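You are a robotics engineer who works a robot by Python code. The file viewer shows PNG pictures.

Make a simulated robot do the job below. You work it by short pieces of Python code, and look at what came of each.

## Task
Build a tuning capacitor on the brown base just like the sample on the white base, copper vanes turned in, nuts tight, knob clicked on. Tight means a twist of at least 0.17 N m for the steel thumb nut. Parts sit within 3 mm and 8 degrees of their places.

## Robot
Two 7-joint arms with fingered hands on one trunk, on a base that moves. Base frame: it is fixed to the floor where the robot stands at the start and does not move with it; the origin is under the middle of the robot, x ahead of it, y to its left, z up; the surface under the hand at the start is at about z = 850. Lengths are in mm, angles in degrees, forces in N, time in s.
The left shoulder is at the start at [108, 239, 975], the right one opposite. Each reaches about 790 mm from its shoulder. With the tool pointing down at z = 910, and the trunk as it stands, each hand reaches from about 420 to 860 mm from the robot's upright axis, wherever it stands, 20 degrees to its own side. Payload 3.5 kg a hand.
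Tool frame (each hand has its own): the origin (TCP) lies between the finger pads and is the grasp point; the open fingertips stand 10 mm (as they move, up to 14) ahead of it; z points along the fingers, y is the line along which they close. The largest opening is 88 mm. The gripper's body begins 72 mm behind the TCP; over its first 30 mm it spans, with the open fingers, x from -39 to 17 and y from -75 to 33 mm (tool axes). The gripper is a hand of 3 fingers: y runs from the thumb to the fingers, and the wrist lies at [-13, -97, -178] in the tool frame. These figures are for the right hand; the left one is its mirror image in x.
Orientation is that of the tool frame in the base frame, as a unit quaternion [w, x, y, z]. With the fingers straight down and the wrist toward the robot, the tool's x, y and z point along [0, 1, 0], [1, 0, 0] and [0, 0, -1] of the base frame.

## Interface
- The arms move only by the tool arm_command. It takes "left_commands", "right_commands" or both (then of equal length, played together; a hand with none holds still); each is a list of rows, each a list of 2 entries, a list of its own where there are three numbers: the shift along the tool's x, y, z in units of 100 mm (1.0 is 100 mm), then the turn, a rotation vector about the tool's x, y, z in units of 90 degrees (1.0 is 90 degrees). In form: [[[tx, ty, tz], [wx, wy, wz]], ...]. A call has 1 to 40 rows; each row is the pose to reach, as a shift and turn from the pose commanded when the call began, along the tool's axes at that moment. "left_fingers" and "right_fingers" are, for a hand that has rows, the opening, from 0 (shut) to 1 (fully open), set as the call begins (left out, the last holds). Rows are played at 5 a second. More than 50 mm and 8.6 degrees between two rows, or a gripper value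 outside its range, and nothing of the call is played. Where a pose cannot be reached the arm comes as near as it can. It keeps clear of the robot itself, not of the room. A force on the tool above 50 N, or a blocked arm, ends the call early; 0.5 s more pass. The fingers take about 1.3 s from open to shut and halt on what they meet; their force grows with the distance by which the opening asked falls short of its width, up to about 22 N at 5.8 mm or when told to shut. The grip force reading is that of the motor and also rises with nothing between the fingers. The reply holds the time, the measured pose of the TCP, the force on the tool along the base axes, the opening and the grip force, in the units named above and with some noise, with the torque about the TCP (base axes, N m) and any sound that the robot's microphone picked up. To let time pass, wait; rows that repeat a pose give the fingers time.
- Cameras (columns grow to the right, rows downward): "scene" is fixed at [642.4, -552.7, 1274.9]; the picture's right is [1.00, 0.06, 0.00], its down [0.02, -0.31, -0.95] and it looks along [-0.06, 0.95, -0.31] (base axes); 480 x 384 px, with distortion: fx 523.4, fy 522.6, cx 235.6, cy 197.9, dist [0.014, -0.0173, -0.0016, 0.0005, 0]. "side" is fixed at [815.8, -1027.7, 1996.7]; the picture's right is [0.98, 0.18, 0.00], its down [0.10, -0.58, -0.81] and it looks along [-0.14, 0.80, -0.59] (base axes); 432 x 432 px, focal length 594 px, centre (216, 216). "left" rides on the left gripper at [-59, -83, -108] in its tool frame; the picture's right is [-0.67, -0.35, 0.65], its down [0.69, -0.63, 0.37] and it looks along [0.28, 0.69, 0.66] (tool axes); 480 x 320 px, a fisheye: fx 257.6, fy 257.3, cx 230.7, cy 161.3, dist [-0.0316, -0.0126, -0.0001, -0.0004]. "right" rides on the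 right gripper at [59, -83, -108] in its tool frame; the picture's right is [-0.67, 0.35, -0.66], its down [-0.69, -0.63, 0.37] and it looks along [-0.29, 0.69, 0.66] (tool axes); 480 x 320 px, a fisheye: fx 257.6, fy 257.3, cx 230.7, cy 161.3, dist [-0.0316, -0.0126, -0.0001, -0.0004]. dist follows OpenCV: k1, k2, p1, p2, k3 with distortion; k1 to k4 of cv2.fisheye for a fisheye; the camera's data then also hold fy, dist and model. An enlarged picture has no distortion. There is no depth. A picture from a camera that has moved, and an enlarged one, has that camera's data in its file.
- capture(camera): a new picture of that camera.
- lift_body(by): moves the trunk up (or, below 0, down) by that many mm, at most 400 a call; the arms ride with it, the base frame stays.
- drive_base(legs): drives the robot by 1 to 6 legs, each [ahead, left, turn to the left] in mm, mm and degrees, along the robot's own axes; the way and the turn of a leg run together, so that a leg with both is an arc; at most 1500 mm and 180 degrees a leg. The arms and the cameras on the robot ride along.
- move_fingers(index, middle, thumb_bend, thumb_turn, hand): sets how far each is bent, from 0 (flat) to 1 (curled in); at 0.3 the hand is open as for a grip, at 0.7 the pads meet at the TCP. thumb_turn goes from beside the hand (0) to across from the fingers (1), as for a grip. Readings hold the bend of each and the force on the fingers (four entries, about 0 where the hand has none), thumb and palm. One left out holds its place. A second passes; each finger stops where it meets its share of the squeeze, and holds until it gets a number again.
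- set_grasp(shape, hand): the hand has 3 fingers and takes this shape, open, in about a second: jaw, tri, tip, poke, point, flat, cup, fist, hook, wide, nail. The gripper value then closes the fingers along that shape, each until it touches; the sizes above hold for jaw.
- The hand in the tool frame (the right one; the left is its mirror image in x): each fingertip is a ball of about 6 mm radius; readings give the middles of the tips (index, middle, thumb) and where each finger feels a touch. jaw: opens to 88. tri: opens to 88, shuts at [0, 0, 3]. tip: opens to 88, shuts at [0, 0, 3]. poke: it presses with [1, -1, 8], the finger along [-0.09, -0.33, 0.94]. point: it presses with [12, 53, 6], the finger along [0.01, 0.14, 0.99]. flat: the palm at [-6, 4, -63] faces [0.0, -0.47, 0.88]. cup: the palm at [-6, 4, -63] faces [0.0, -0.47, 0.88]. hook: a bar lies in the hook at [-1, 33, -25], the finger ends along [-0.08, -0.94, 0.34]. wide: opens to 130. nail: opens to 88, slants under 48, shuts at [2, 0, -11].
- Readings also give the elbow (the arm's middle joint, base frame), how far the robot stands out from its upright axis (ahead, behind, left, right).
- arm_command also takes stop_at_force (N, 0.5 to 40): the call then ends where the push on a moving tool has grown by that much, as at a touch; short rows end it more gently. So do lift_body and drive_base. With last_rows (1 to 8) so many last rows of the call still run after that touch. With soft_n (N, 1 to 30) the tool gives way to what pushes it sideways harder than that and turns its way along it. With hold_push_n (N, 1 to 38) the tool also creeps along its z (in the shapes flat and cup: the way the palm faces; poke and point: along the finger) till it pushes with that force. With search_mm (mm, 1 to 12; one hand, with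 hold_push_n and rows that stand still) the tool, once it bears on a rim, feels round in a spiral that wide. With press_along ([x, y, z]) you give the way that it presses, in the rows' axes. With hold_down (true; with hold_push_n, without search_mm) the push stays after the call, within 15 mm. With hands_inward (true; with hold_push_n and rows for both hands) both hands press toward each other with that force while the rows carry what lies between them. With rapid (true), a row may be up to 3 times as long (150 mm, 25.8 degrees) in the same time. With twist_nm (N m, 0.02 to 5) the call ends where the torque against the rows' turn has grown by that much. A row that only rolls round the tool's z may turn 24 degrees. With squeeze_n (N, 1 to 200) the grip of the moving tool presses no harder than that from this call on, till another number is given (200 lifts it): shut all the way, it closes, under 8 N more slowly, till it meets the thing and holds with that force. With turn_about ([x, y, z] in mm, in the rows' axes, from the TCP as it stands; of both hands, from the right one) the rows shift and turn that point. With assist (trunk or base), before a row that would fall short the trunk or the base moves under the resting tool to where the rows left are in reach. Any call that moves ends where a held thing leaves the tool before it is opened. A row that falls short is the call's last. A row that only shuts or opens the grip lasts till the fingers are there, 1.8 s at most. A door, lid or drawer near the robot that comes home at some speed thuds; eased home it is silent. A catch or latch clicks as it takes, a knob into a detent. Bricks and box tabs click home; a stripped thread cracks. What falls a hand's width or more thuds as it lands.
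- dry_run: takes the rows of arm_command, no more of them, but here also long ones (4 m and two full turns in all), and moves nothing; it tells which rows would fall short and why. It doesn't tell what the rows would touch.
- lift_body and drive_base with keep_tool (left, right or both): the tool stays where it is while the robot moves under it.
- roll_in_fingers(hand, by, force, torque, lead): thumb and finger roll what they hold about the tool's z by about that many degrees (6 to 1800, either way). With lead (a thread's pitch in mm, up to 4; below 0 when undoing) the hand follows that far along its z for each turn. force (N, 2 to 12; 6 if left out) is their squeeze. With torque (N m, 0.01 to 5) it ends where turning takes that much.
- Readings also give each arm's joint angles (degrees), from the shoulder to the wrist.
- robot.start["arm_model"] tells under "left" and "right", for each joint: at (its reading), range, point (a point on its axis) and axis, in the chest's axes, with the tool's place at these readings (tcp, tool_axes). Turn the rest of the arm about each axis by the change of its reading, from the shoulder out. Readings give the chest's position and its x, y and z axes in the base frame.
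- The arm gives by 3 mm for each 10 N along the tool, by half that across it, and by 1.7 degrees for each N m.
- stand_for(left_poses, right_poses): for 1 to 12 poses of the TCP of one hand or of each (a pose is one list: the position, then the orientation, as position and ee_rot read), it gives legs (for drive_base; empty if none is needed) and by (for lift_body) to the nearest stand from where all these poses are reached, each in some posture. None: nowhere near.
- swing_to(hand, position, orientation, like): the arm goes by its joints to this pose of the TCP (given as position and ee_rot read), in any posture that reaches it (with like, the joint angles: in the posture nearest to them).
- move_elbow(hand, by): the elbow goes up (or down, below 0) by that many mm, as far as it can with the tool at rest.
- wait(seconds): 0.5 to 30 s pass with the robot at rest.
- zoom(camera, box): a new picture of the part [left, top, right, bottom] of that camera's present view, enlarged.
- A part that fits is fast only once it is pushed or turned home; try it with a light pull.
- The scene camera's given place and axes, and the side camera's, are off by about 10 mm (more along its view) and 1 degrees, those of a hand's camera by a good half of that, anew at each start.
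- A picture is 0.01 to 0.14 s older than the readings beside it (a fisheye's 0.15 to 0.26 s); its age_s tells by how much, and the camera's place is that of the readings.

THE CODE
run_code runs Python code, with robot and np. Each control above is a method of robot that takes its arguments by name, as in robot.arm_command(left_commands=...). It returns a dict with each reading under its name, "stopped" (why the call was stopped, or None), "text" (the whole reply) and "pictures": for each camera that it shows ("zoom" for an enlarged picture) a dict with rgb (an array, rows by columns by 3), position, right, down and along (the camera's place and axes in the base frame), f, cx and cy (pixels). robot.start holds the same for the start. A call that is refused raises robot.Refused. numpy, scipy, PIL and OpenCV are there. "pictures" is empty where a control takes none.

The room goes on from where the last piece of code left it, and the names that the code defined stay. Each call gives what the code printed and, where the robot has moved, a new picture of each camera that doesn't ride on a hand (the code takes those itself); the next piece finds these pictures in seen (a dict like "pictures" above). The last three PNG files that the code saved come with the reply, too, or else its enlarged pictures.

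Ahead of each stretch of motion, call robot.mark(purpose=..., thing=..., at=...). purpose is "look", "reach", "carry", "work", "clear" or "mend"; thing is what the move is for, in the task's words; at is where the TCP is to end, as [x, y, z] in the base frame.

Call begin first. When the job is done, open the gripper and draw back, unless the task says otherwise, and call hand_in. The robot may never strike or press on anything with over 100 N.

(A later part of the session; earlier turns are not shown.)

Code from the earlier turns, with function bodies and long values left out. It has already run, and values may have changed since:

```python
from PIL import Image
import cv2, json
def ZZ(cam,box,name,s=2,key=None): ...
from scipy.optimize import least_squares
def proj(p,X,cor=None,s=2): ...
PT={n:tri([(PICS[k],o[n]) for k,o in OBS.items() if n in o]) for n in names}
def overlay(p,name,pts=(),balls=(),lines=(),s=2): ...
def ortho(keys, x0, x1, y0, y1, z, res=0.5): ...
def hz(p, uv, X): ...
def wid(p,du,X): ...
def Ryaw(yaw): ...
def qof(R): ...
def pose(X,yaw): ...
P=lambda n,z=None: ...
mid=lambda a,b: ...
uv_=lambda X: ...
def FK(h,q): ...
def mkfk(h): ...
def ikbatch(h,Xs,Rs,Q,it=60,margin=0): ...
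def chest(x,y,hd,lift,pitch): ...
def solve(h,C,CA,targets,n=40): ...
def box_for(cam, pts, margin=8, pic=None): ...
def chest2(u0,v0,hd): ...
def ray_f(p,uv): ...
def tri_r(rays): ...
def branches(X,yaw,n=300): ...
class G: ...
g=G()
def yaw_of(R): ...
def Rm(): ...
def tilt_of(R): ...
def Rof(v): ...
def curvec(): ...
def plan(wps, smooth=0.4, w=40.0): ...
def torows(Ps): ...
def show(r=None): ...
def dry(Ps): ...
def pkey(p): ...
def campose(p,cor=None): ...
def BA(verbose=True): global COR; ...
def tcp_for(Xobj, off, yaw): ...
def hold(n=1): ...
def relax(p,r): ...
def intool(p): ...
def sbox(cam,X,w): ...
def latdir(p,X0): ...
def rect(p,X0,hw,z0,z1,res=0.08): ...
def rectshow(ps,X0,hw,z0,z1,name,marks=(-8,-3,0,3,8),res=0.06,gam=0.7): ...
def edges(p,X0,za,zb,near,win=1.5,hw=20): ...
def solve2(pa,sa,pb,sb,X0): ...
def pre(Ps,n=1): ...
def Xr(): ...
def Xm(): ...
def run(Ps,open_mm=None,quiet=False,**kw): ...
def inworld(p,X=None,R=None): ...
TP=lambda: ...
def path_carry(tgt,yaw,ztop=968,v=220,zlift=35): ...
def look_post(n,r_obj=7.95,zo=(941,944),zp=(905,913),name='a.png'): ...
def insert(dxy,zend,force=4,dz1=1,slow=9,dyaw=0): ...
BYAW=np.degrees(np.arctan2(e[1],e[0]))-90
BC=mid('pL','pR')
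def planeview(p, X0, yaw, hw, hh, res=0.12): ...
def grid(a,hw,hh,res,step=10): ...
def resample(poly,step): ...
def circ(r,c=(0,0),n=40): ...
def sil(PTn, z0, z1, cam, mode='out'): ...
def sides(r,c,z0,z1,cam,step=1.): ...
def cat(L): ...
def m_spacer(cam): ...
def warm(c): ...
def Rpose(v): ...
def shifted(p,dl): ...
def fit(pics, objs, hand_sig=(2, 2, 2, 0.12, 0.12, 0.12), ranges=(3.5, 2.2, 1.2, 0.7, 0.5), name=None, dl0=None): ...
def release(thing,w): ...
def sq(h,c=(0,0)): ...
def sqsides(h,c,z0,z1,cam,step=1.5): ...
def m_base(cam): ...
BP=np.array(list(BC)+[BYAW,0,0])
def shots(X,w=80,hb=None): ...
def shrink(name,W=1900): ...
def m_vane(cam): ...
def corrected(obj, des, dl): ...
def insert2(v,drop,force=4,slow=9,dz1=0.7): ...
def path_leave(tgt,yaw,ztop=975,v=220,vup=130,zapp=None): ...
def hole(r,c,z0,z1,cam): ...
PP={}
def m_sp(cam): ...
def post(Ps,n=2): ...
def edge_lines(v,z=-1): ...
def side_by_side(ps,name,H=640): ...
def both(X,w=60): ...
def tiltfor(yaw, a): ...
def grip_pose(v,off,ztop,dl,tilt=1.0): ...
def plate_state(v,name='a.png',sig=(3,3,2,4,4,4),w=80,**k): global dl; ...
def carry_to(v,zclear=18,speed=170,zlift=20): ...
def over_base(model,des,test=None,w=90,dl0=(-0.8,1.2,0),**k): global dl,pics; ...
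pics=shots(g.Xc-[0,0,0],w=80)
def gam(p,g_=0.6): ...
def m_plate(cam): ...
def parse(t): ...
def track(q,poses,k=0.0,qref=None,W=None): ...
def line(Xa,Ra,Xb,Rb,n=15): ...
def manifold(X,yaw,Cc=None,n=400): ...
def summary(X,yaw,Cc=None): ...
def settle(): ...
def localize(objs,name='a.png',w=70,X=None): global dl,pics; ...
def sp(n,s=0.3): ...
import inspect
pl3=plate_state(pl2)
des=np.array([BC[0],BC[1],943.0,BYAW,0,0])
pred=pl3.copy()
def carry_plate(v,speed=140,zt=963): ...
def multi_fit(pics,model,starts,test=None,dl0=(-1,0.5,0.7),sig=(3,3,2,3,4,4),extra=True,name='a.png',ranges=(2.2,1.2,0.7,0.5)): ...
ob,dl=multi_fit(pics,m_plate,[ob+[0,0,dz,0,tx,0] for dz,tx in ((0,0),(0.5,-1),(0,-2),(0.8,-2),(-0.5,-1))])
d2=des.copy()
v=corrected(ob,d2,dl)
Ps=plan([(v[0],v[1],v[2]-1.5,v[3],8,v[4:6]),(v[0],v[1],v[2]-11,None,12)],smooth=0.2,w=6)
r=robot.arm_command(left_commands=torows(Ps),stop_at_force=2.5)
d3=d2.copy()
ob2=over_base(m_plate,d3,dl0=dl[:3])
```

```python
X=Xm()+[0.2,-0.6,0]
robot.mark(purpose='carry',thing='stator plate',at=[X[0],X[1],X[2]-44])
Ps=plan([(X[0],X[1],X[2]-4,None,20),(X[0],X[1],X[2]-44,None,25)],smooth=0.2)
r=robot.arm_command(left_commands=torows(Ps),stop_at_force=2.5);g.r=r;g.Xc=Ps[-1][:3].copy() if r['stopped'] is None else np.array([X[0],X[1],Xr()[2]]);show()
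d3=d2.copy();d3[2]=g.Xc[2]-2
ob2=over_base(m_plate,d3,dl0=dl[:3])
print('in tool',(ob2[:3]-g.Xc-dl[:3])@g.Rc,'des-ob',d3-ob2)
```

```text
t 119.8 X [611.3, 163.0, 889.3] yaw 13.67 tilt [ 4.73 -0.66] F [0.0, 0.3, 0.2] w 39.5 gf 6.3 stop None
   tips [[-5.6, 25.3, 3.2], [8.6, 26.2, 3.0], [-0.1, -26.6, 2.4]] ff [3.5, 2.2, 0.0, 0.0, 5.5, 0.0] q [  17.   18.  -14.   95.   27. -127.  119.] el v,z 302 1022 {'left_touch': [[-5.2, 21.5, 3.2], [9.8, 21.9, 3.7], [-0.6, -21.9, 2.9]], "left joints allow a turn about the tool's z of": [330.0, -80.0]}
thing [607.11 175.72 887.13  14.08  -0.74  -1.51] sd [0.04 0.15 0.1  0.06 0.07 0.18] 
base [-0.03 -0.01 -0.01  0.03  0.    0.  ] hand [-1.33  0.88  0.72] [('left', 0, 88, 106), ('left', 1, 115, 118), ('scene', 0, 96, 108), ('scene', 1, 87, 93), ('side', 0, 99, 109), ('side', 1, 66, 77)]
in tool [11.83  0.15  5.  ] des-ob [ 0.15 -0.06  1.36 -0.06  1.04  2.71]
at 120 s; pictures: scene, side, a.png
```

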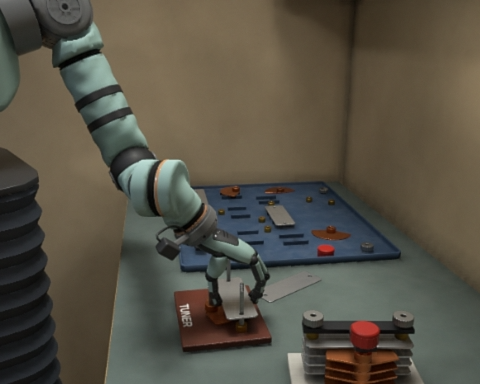

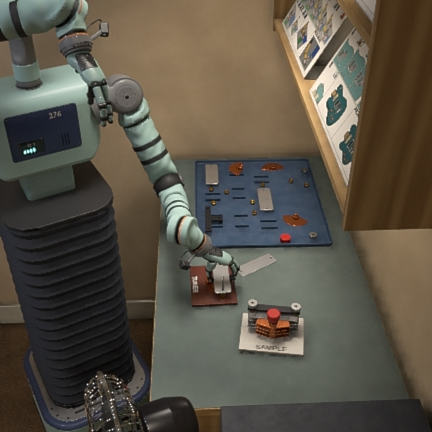

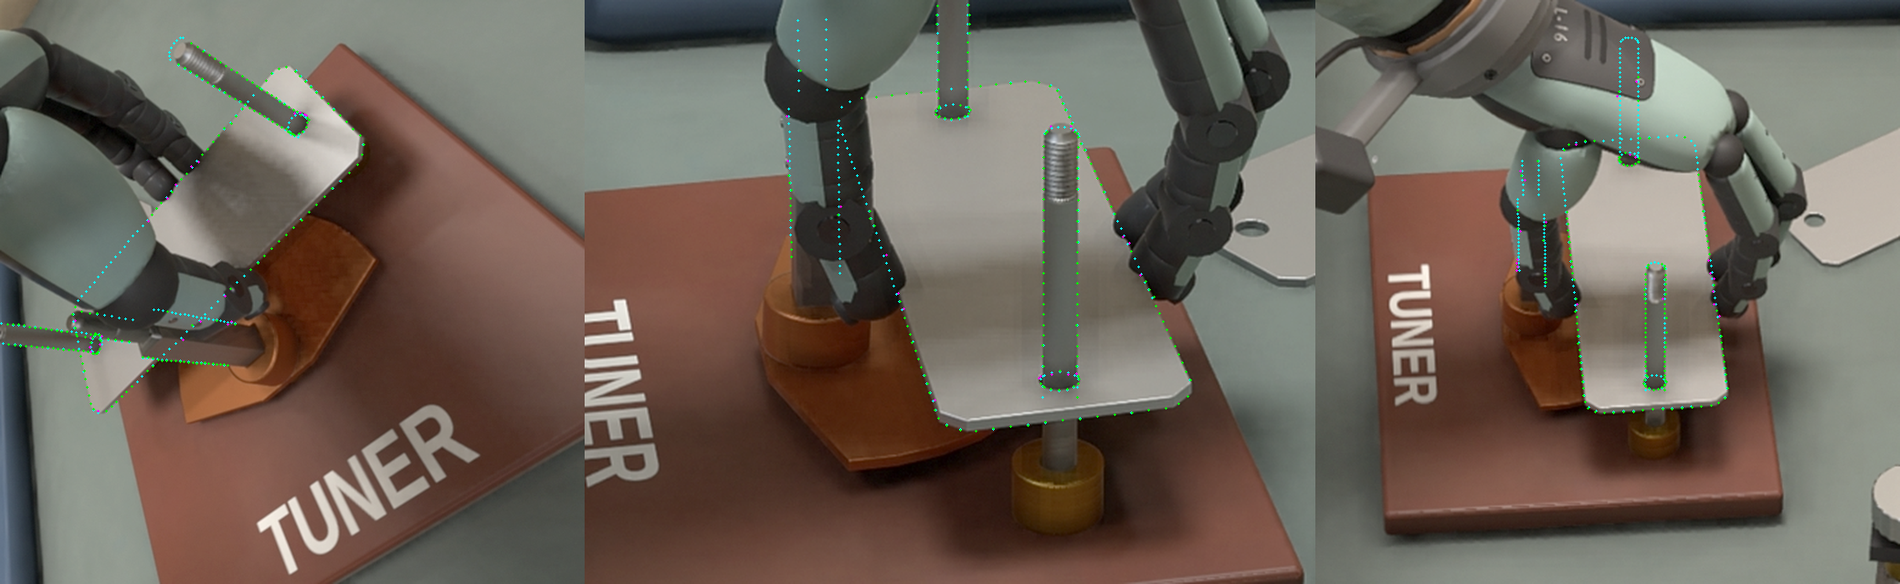

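```python
robot.mark(purpose='clear',thing='stator plate',at=list(Xm()))
run(hold(2),open_mm=49,squeeze_n=10)
d3=des.copy();d3[2]=874.6
ob2=over_base(m_plate,d3,dl0=dl[:3]);print(d3-ob2)
```

```text
t 120.7 X [611.2, 162.9, 889.6] yaw 13.67 tilt [ 4.73 -0.66] F [-0.5, 0.6, 0.1] w 46.2 gf 0.0 stop None
   tips [[-5.0, 29.0, 3.1], [8.3, 30.8, 2.9], [0.5, -30.0, 3.2]] ff [0.0, 0.0, 0.0, 0.0, 0.1, 0.0] q [  17.   18.  -14.   95.   27. -127.  119.] el v,z 302 1022 {"left joints allow a turn about the tool's z of": [330.0, -80.0]}
   cmd [611.09 162.95 890.49] reading-cmd [ 0.11 -0.05 -0.89]
thing [607.09 176.83 874.58  13.76  -0.8    0.64] sd [0.05 0.24 0.16 0.06 0.08 0.27] 
base [-0.02 -0.01 -0.    0.02  0.   -0.  ] hand [-1.23  0.84  1.35] [('left', 0, 18, 26), ('left', 1, 112, 120), ('scene', 0, 97, 112), ('scene', 1, 72, 74), ('side', 0, 108, 121), ('side', 1, 67, 79)]
[ 0.17 -1.17  0.02  0.26  0.8  -0.64]
at 121 s; pictures: scene, side, a.png
```

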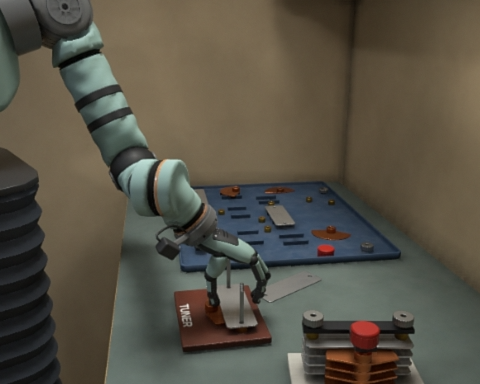

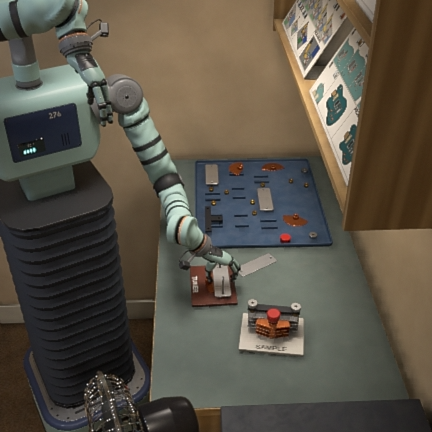

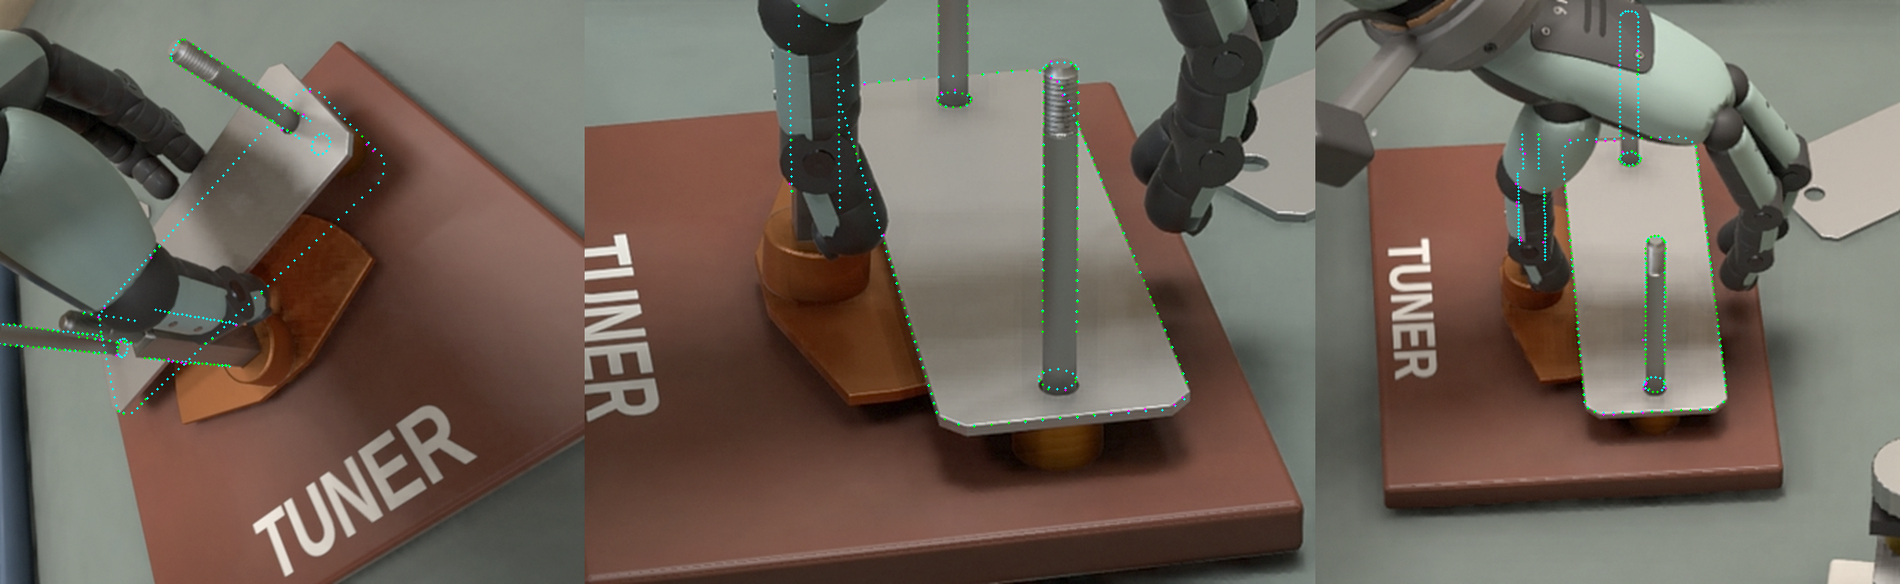

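```python
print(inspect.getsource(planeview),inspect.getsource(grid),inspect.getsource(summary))
TC=np.array([640,610,864.85])
pa=ZZ('side',box_for('side',[[450,450,865],[740,480,865],[700,850,865],[430,800,865]],4,pic=dict(robot.start['pictures']['side'])),None)
a=planeview(pa,np.array([575,640,864.85]),11.8,150,180,res=0.25)
print(type(a),getattr(a,'shape',None))
b=grid(a,150,180,0.25,step=20)
(b if isinstance(b,Image.Image) else Image.fromarray(b)).save('a.png')
```

```text
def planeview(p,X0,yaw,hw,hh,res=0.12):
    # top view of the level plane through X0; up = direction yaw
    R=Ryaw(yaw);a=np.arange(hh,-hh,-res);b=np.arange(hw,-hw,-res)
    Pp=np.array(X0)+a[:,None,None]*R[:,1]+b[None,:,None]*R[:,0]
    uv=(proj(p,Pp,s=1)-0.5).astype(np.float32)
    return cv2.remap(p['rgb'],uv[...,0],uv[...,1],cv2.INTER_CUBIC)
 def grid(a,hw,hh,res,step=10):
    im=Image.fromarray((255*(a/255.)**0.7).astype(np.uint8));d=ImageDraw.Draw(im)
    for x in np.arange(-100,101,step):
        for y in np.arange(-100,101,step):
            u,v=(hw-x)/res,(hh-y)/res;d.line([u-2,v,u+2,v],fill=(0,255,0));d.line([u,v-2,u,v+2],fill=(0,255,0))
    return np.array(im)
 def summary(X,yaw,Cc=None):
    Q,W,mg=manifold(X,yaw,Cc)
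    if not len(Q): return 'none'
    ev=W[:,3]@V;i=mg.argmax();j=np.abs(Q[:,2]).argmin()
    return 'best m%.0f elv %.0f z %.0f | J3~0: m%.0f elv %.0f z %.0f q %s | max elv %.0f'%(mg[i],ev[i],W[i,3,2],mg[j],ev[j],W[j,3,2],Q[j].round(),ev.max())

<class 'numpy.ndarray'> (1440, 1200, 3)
at 121 s; pictures: a.png
```

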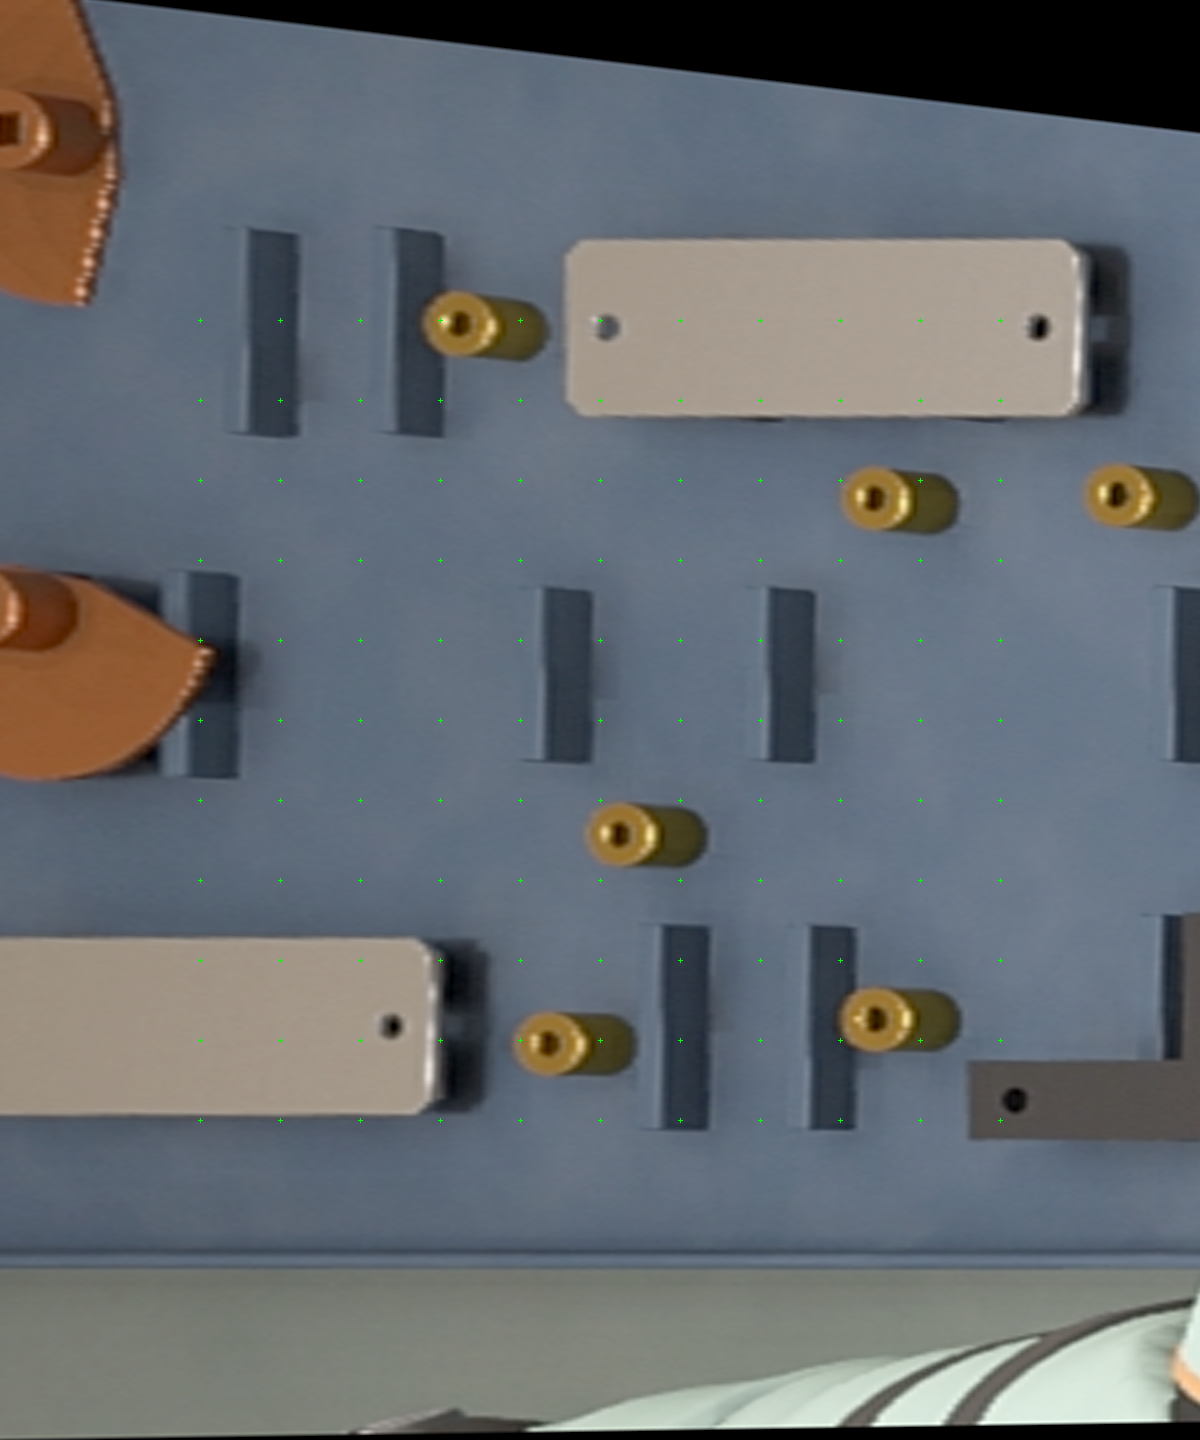

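```python
a_=np.radians(11.8);TU=np.array([np.cos(a_),np.sin(a_)]);TV=np.array([-np.sin(a_),np.cos(a_)]);TO=np.array([575,640.])
def tuv(X): d=np.array(X)[...,:2]-TO;return np.stack([d@TU,d@TV],-1)
RIBS=[(-10.5,33.2,17),(-10.5,33.2,-39),(71.7,123,90.5),(71.7,123,53.5),(-102,-51,-13),(-102,-51,-50),(-14,37,105.5),(-14,37,142.5),(-10.5,33.2,-141),(-10.5,33.2,-197),(-105,-48,-138),(-105,-48,-196)]
for k in (3,4):
    c=tuv(PP[k]);RIBS+=[(c[0]-22,c[0]+22,c[1]+s) for s in (-28,28)]
g.left={'S3','S4','S5','S6','S7','S8','S9','S10','P3','P4'}
def clear_tips(X,yaw,w,skip=()):
    R=Ryaw(yaw);h=w/2+6;T=tuv(np.array(X)+np.array([[-5,h+1,3],[9,h+1,3],[0,-h-1,3],[-5,h-5,3],[9,h-5,3],[0,-h+5,3]])@R.T)
    B=[(a,b,v-2.5,v+2.5) for a,b,v in RIBS]
    for k in (3,4):
        if 'P%d'%k in g.left and 'P%d'%k not in skip: c=tuv(PP[k]);B.append((c[0]-22,c[0]+22,c[1]-64,c[1]+64))
    c=tuv(PT['Bf']);B.append((c[0]-10,c[0]+10,c[1]-120,c[1]+12.5))
    m=99
    for a,b,c,d in B:
        m=min(m,np.hypot(np.maximum(0,np.maximum(a-T[:,0],T[:,0]-b)),np.maximum(0,np.maximum(c-T[:,1],T[:,1]-d))).min()-6.5)
    for n in g.left:
        if n[0]=='S' and n not in skip: m=min(m,np.linalg.norm(T-tuv(PT[n]),axis=1).min()-14.5)
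    return m
SOFF=(2.5,-1.0,0)
yaws=np.arange(-70,61,10)
print('    ',yaws)
for n in ['S3','S4','S5','S6','S7','S8','S9','S10']:
    print(n,np.round([clear_tips(tcp_for(P(n),SOFF,y),y,27,(n,)) for y in yaws],0))
for n,y in (('S6',-65),('S7',-25),('S5',-10),('S3',12),('S4',12),('S8',12),('S9',12),('S10',12),('S10',-20)):
    print(n,y,summary(P(n,866),y))
```

```text
[-70 -60 -50 -40 -30 -20 -10   0  10  20  30  40  50  60]
S3 [-6. -6. -5. -3. -0.  3.  6.  8.  5.  2. -2. -5. -6. -6.]
S4 [-6. -6. -6. -6. -4. -2.  1.  4.  8. 10.  7.  4.  2. -1.]
S5 [ 7.  6.  8.  7.  6.  7.  3.  0. -3. -3. -2. -1. -1.  2.]
S6 [ 5.  1. -2. -4. -6. -6. -6. -6. -6. -6. -6. -6. -6. -6.]
S7 [11. 14. 13. 11.  8.  5.  2. -0. -4. -6. -5. -2. -6. -6.]
S8 [-6. -6. -6. -4. -1.  2.  5.  7.  4.  0. -3. -6. -6. -6.]
S9 [26. 23. 21. 20. 20. 21. 20. 20. 20. 22. 24. 27. 31. 34.]
S10 [30. 28. 25. 24. 23. 23. 24. 26. 28. 31. 34. 38. 41. 42.]
S6 -65 best m49 elv 514 z 1039 | J3~0: m3 elv 603 z 1247 q [-48.  74.   1.  80. 161. -37. -87.] | max elv 617
S7 -25 best m42 elv 526 z 1033 | J3~0: m19 elv 601 z 1244 q [-47.  74.   0. 101.  30. -21.  68.] | max elv 618
S5 -10 best m27 elv 553 z 1051 | J3~0: m2 elv 669 z 1202 q [-64.  38.  23. 110.  43. -29.  39.] | max elv 669
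S3 12 best m17 elv 585 z 1084 | J3~0: m5 elv 655 z 1232 q [-61.  58.  -0. 127.  11. -65. 124.] | max elv 662
S4 12 best m18 elv 552 z 1073 | J3~0: m1 elv 652 z 1170 q [-65.  20.  25. 121.  26. -46.  64.] | max elv 652
S8 12 best m43 elv 531 z 1036 | J3~0: m8 elv 613 z 1279 q [-58.  77.  -0.  88.  16. -22. 117.] | max elv 641
S9 12 best m56 elv 502 z 1266 | J3~0: m31 elv 579 z 1209 q [-35.  71.   0.  56.  86. -21.  30.] | max elv 583
S10 12 best m37 elv 434 z 1100 | J3~0: m36 elv 524 z 1174 q [-15.  67.  -1.  38.  94. -30.  13.] | max elv 524
S10 -20 none
at 121 s; pictures: none, as the robot has not moved
```

```python
def go_spacer(n,yaw,go=True,ztop=972):
    tgt=tcp_for(P(n,866.3),SOFF,yaw)-np.array([0.4,-1.0,0])
    Ps=path_leave(tgt,yaw,ztop=ztop);t=dry(Ps);print(len(Ps),t.split('\n')[0])
    if not t.startswith('every row') or not go: print(t);return False
    robot.mark(purpose='reach',thing='spacer',at=list(tgt))
    run(Ps,open_mm=27,squeeze_n=10)
    o=localize([sp(n,0.5)],w=50);print('in tool',(o[0][:3]-g.Xc-dl[:3])@g.Rc);return True
go_spacer('S7',-28)
```

```text
18 every row is in reach
t 124.5 X [655.5, 521.9, 866.9] yaw -27.99 tilt [ 0.02 -0.26] F [-0.1, 0.8, -0.1] w 24.8 gf 0.0 stop None
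   tips [[-4.6, 19.1, 1.5], [8.6, 18.6, 2.7], [0.1, -20.4, 3.0]] ff [0.0, 0.0, 0.1, 0.0, 0.0, 0.1] q [-42.  51.  18. 101.  61. -38.  21.] el v,z 617 1156 {'left_mean force': [0.0, -0.04, -0.26], 'right_mean force': [0.13, -0.04, -0.11], "left joints allow a turn about the tool's z of": [10.0, -190.0]}
   cmd [655.86 522.41 866.3 ] reading-cmd [-0.36 -0.51  0.6 ]
hand [ 1.41  0.36  1.4   0.   -0.   -0.  ] sd [1.   0.25 1.04] reading [-0.36 -0.51  0.6 ] 
thing [656.57 524.46 865.87   0.     0.     0.  ] [('left', 0, 23, 25), ('scene', 0, 26, 34), ('side', 0, 30, 38)]
in tool [ 1.16 -1.41  1.83]
at 124 s; pictures: scene, side, a.png
```

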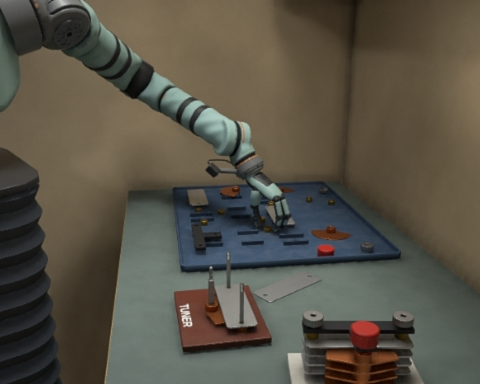

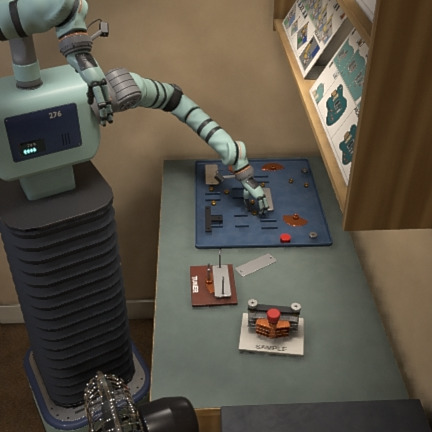

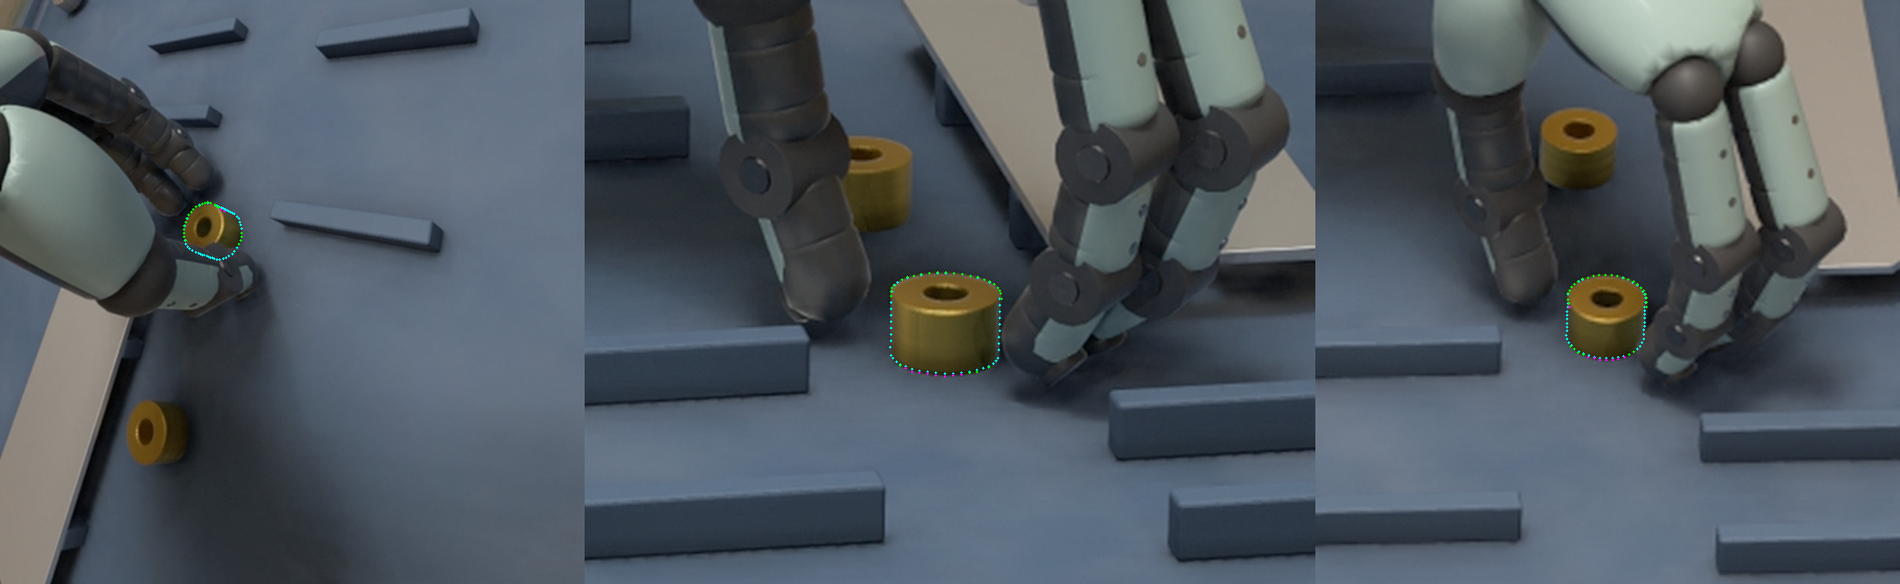

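```python
g.inh=np.array([3.8,-1.5,0]);g.hb=np.array([-0.9,1.2,0])
def m_sp_held(cam):
    return cat([sil(circ(7.95),-9.8,-0.2,cam),sides(7.95,(0,0),-9.3,-1,cam,0.7),hole(3.3,(0,0),-0.3,-0.1,cam)])
def take_spacer(pn,yaw=12):
    robot.mark(purpose='reach',thing='spacer',at=list(Xm()))
    r=run(hold(2),open_mm=0,squeeze_n=10)
    if not (9<r['left_width']<18 and r['left_finger_force']>5): print('GRIP?');return None
    tgt=tcp_for(P(pn,950.5),g.inh,yaw)-g.hb
    Ps=path_carry(tgt,yaw);t=dry(Ps);print(len(Ps),t.split('\n')[0])
    if not t.startswith('every row'): print(t);return None
    robot.mark(purpose='carry',thing='spacer',at=list(tgt))
    run(Ps)
    return meas_spacer(pn)
def meas_spacer(pn):
    global dl,pics
    pics=[inworld(ZZ('left',[205,150,325,270],None)),ZZ('scene',sbox('scene',P(pn,938),50),None),ZZ('side',sbox('side',P(pn,940),40),None)]
    s=list(g.Xc+g.hb+g.Rc@g.inh)+[0,0,0]
    o,dl,sd=fit(pics,[(m_sp_held,s,(3,3,2,.01,4,4),warm),(m_base,BP,(.1,.1,.1,.1,.01,.01),None)],name='a.png',dl0=g.hb);shrink('a.png')
    ob=o[0];bot=ob[:3]+Rpose(ob)@[0,0,-10]
    print('spacer',ob,'sd',sd[6:12],'\nbase',o[1]-BP,'hand',dl[:3],g.fitinfo,'\nin tool',(ob[:3]-g.Xc-dl[:3])@g.Rc,'post-bottom',P(pn)-bot)
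    g.ob=ob;g.bot=bot;return ob
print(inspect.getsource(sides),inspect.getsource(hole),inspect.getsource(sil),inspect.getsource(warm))
take_spacer('pL')
```

```text
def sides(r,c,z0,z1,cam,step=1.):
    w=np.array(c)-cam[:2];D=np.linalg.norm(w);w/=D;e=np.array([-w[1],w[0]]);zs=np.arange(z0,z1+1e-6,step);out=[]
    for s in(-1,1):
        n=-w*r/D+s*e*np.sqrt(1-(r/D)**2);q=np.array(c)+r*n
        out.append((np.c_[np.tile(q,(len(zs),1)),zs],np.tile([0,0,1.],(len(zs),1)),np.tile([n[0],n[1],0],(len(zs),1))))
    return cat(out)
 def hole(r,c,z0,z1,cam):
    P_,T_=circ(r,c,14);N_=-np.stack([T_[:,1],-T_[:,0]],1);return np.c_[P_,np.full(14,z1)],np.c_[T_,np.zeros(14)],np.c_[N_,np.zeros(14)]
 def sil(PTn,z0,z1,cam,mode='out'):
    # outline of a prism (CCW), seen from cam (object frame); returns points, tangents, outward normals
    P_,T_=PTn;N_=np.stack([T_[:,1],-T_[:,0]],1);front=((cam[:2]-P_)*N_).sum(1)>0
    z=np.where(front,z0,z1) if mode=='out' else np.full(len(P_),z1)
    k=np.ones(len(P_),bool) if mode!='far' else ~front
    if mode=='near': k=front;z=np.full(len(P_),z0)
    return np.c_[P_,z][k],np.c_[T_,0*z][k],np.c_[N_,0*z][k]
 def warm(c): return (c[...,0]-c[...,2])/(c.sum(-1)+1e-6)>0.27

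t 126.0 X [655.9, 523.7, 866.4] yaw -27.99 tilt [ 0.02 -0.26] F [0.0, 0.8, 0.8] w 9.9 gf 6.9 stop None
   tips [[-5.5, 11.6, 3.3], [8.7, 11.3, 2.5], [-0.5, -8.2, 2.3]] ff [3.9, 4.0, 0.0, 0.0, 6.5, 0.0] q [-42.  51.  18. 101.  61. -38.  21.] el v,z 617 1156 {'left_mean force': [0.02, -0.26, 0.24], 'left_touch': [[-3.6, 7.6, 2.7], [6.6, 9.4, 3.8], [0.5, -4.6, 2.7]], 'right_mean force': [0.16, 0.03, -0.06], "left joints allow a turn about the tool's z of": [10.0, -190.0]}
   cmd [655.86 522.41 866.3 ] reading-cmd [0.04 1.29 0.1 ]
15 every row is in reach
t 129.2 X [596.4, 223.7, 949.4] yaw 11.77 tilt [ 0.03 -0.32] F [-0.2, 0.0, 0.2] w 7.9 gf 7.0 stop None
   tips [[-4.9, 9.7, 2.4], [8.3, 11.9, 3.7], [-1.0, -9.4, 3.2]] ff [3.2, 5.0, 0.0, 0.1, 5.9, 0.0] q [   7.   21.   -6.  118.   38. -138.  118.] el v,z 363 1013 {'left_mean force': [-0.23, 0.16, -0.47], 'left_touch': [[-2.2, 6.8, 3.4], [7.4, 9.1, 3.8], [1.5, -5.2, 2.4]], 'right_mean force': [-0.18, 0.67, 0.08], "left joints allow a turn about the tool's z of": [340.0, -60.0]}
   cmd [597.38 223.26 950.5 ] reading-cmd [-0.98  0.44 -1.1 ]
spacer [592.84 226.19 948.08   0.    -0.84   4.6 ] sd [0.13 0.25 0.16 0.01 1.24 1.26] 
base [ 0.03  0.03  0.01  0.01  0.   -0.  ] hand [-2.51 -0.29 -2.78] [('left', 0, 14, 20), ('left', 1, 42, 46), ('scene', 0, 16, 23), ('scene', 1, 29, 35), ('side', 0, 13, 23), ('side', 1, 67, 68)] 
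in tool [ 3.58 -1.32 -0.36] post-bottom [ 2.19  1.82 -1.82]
at 129 s; pictures: scene, side, a.png
```

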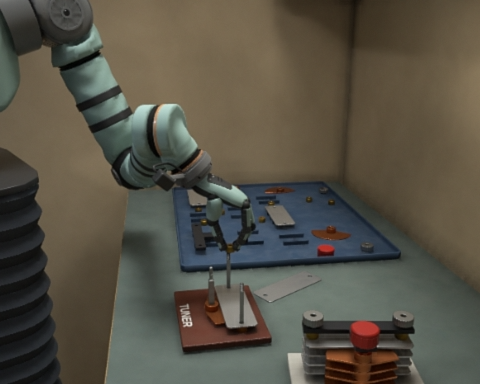

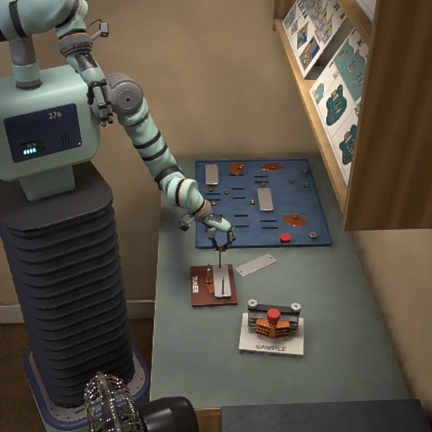

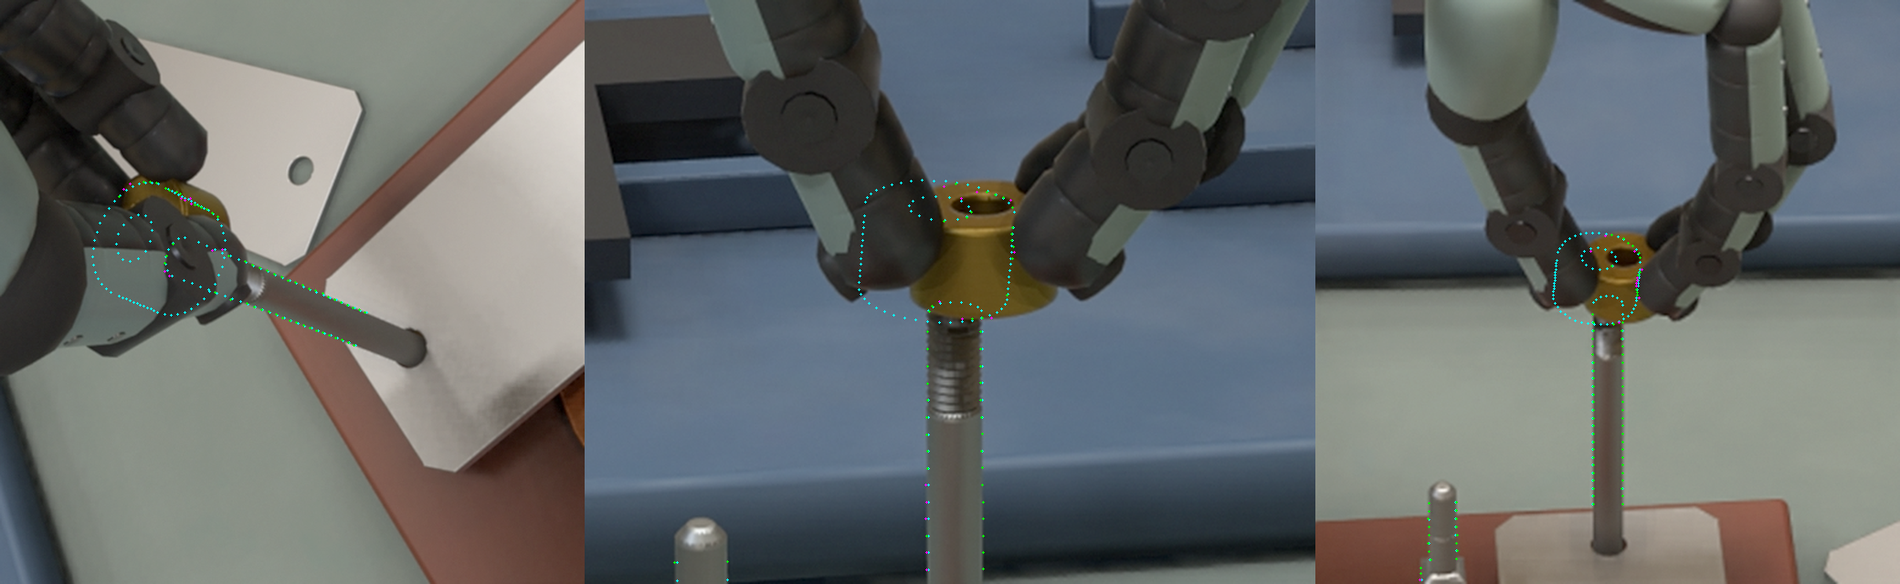

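```python
from scipy.spatial import ConvexHull
from scipy.ndimage import label as cclabel
def warm_edge(p,c3,rad,th=0.27):
    a=cv2.GaussianBlur(p['rgb'].astype(np.float32),(0,0),1.0);d=a[...,0]-a[...,2]
    m=((d/(a.sum(-1)+1e-6))>th)&(d>25)&(a[...,1]>0.6*a[...,0])
    uv=proj(p,c3,s=1);o,Rc=campose(p);ppm=p['f']/((c3-o)@Rc[:,2]);yy,xx=np.indices(m.shape)
    m&=np.hypot(xx-uv[0],yy-uv[1])<rad*ppm
    m=cv2.morphologyEx(m.astype(np.uint8),cv2.MORPH_OPEN,np.ones((3,3),np.uint8))
    cs,_=cv2.findContours(m,cv2.RETR_EXTERNAL,cv2.CHAIN_APPROX_NONE);cs=[c[:,0] for c in cs if len(c)>25]
    return (np.vstack(cs)+0.5 if cs else np.zeros((0,2))),ppm
def hull_sd(p,v,pts,r=7.95,h=10):
    a=np.linspace(0,2*np.pi,48,endpoint=False);c=np.c_[r*np.cos(a),r*np.sin(a)]
    W=v[:3]+np.vstack([np.c_[c,np.full(48,-0.2)],np.c_[c,np.full(48,-h+0.2)]])@Rpose(v).T
    E=ConvexHull(proj(p,W,s=1)).equations;return (pts@E[:,:2].T+E[:,2]).max(1)
def coarse_spacer(pics,s,dl):
    qs=[shifted(p,dl) for p in pics];Es=[warm_edge(q,np.array(s[:3])-[0,0,5],15) for q in qs]
    def res(x):
        v=np.array([*x,0,0,0]);r=[]
        for q,(e,ppm) in zip(qs,Es):
            if len(e): d=hull_sd(q,v,e[::2])/ppm;r.append(np.where(d>0,d,-0.3*np.tanh(-d/0.6)))
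        return np.concatenate(r+[(x-np.array(s[:3]))*0.3])
    return np.array([*least_squares(res,np.array(s[:3]),diff_step=1e-5).x,0,0,0])
def meas_spacer(pn,new=True):
    global dl,pics
    if new: pics=[inworld(ZZ('left',[205,150,325,270],None)),ZZ('scene',sbox('scene',P(pn,938),50),None),ZZ('side',sbox('side',P(pn,940),40),None),inworld(ZZ('left',[200,100,480,320],None))]
    _,dl,sd=fit([pics[0],pics[3]],[(m_base,BP,(.02,.02,.02,.02,.01,.01),None)],dl0=g.hb,hand_sig=(2,2,1,.12,.12,.12))
    s=list(g.Xc+dl[:3]+g.Rc@g.inh)+[0,0,0];c=coarse_spacer(pics[:3],s,dl);print('hand',dl[:3],sd[:3],'coarse',c[:3])
    o,dl,sd=fit(pics,[(m_sp_held,c,(1,1,1,.01,2,2),warm),(m_base,BP,(.1,.1,.1,.1,.01,.01),None)],name='a.png',dl0=dl,ranges=(0.7,0.5,0.4),hand_sig=(2,2,1,.12,.12,.12));shrink('a.png')
    ob=o[0];bot=ob[:3]+Rpose(ob)@[0,0,-10]
    print('spacer',ob,'sd',sd[6:12],'\nbase',o[1]-BP,'hand',dl[:3],g.fitinfo,'\nin tool',(ob[:3]-g.Xc-dl[:3])@g.Rc,'post-bottom',P(pn)-bot,'coarse',P(pn)-c[:3])
    g.ob=ob;g.bot=bot;return ob
g.inh=np.array([3.8,0.5,0]);meas_spacer('pL');
```

```text
hand [-1.46  0.8  -0.27] [0.14 0.12 0.8 ] coarse [596.4  227.82 947.61]
spacer [597.23 228.33 947.51   0.    -2.42  -0.81] sd [0.1  0.16 0.1  0.01 0.64 1.14] 
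base [ 0.06  0.01  0.01  0.04  0.   -0.  ] hand [-1.34  0.88  0.71] [('left', 0, 9, 14), ('left', 1, 45, 46), ('scene', 0, 30, 35), ('scene', 1, 28, 34), ('side', 0, 24, 37), ('side', 1, 67, 68), ('left', 0, 20, 21), ('left', 1, 138, 167)] 
in tool [3.85 2.04 3.7 ] post-bottom [-3.15 -0.04 -1.22] coarse [ -2.18   0.05 -11.31]
at 129 s; pictures: a.png
```

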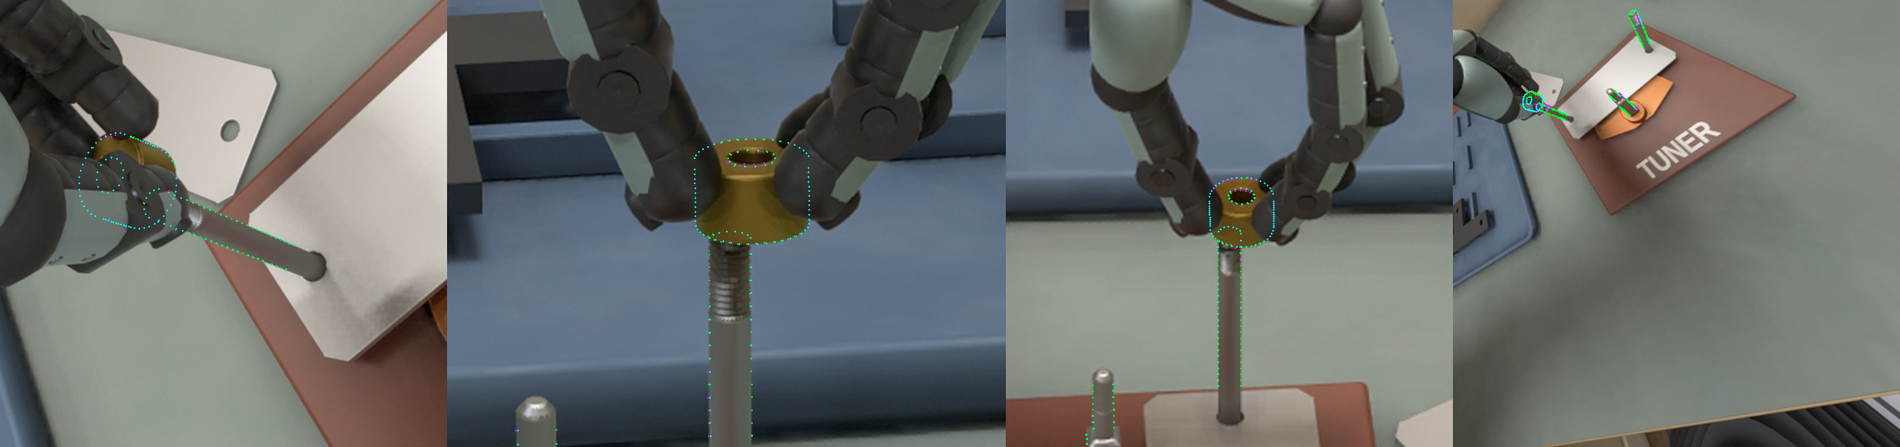

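```python
def put_spacer(pn,ztop,dxy=None,dz1=0.5):
    d=(P(pn)-(0.7*g.bot+0.3*g.ob[:3])) if dxy is None else np.array([*dxy,0.]);d[2]=0
    zend=g.Xc[2]-(g.ob[2]-ztop)+0.3;X=Xm()+d;gap=g.bot[2]-936.3
    robot.mark(purpose='carry',thing='spacer',at=[X[0],X[1],zend])
    Ps=plan([(X[0],X[1],X[2]-max(0,min(1.5,gap-1.2)),None,10),(X[0],X[1],X[2]-gap-5,None,12),(X[0],X[1],zend,None,25)],smooth=0.2)
    r=run(Ps,stop_at_force=4);print('zend',zend)
    ZZ('scene',sbox('scene',P(pn,ztop+15),70),'a.png',s=1)
    return r['stopped'] is None or Xr()[2]<zend+2.5
put_spacer('pL',884.6)
```

```text
t 132.9 X [594.2, 223.4, 888.3] yaw 11.77 tilt [ 0.12 -0.39] F [-1.2, 0.6, 0.3] w 7.8 gf 6.9 stop None
   tips [[-4.9, 9.7, 2.4], [8.9, 12.1, 2.8], [-1.0, -9.4, 3.2]] ff [2.5, 5.4, 0.0, 0.0, 6.1, 0.1] q [   4.   27.  -14.  110.   32. -122.  120.] el v,z 385 1019 {'left_touch': [[-1.7, 6.6, 3.5], [7.4, 8.8, 3.1], [0.4, -4.6, 2.4]], "left joints allow a turn about the tool's z of": [90.0, -80.0]}
   cmd [594.27 223.09 887.89] reading-cmd [-0.07  0.31  0.41]
zend 887.8892938271608
at 133 s; pictures: scene, side, a.png
```

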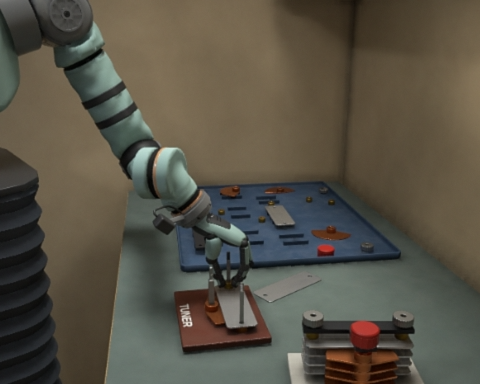

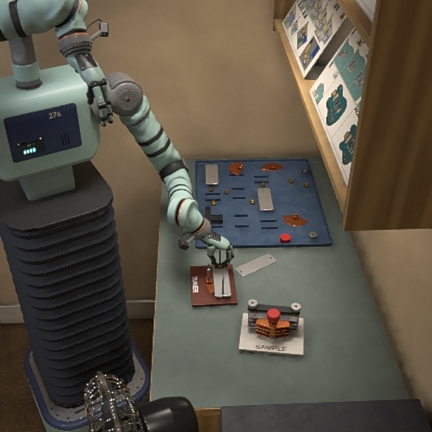

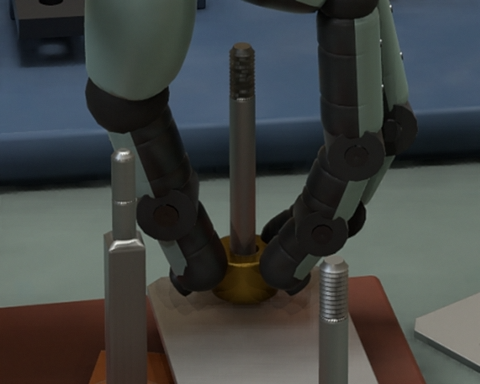

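```python
release('spacer',27);g.left.discard('S7')
go_spacer('S5',-25)
```

```text
19 every row is in reach
t 138.6 X [549.3, 626.9, 865.2] yaw -25.16 tilt [ 0.06 -0.1 ] F [0.3, 0.3, 1.6] w 26.1 gf 0.0 stop None
   tips [[-4.7, 19.4, 4.3], [9.1, 19.9, 3.9], [0.3, -20.5, 2.1]] ff [0.7, 0.1, 0.0, 0.0, 0.5, 0.0] q [-63.  37.  26. 106.  76. -28.  -6.] el v,z 665 1199 {'left_mean force': [0.04, -0.09, 0.86], 'left_touch': [[-8.9, 21.0, 9.6], None, [-2.9, -23.5, 10.2]], 'right_mean force': [-0.19, -0.05, 0.09], "left joints allow a turn about the tool's z of": [0.0, -230.0]}
   cmd [547.91 626.48 866.3 ] reading-cmd [ 1.39  0.42 -1.1 ]
hand [ 0.76  1.93  0.81 -0.    0.   -0.  ] sd [0.96 0.25 0.96] reading [ 1.39  0.42 -1.1 ] 
thing [548.27 628.55 865.94  -0.     0.     0.  ] [('left', 0, 33, 36), ('scene', 0, 24, 36), ('side', 0, 32, 40)]
in tool [-0.04 -0.42  1.17]
at 139 s; pictures: scene, side, a.png
```

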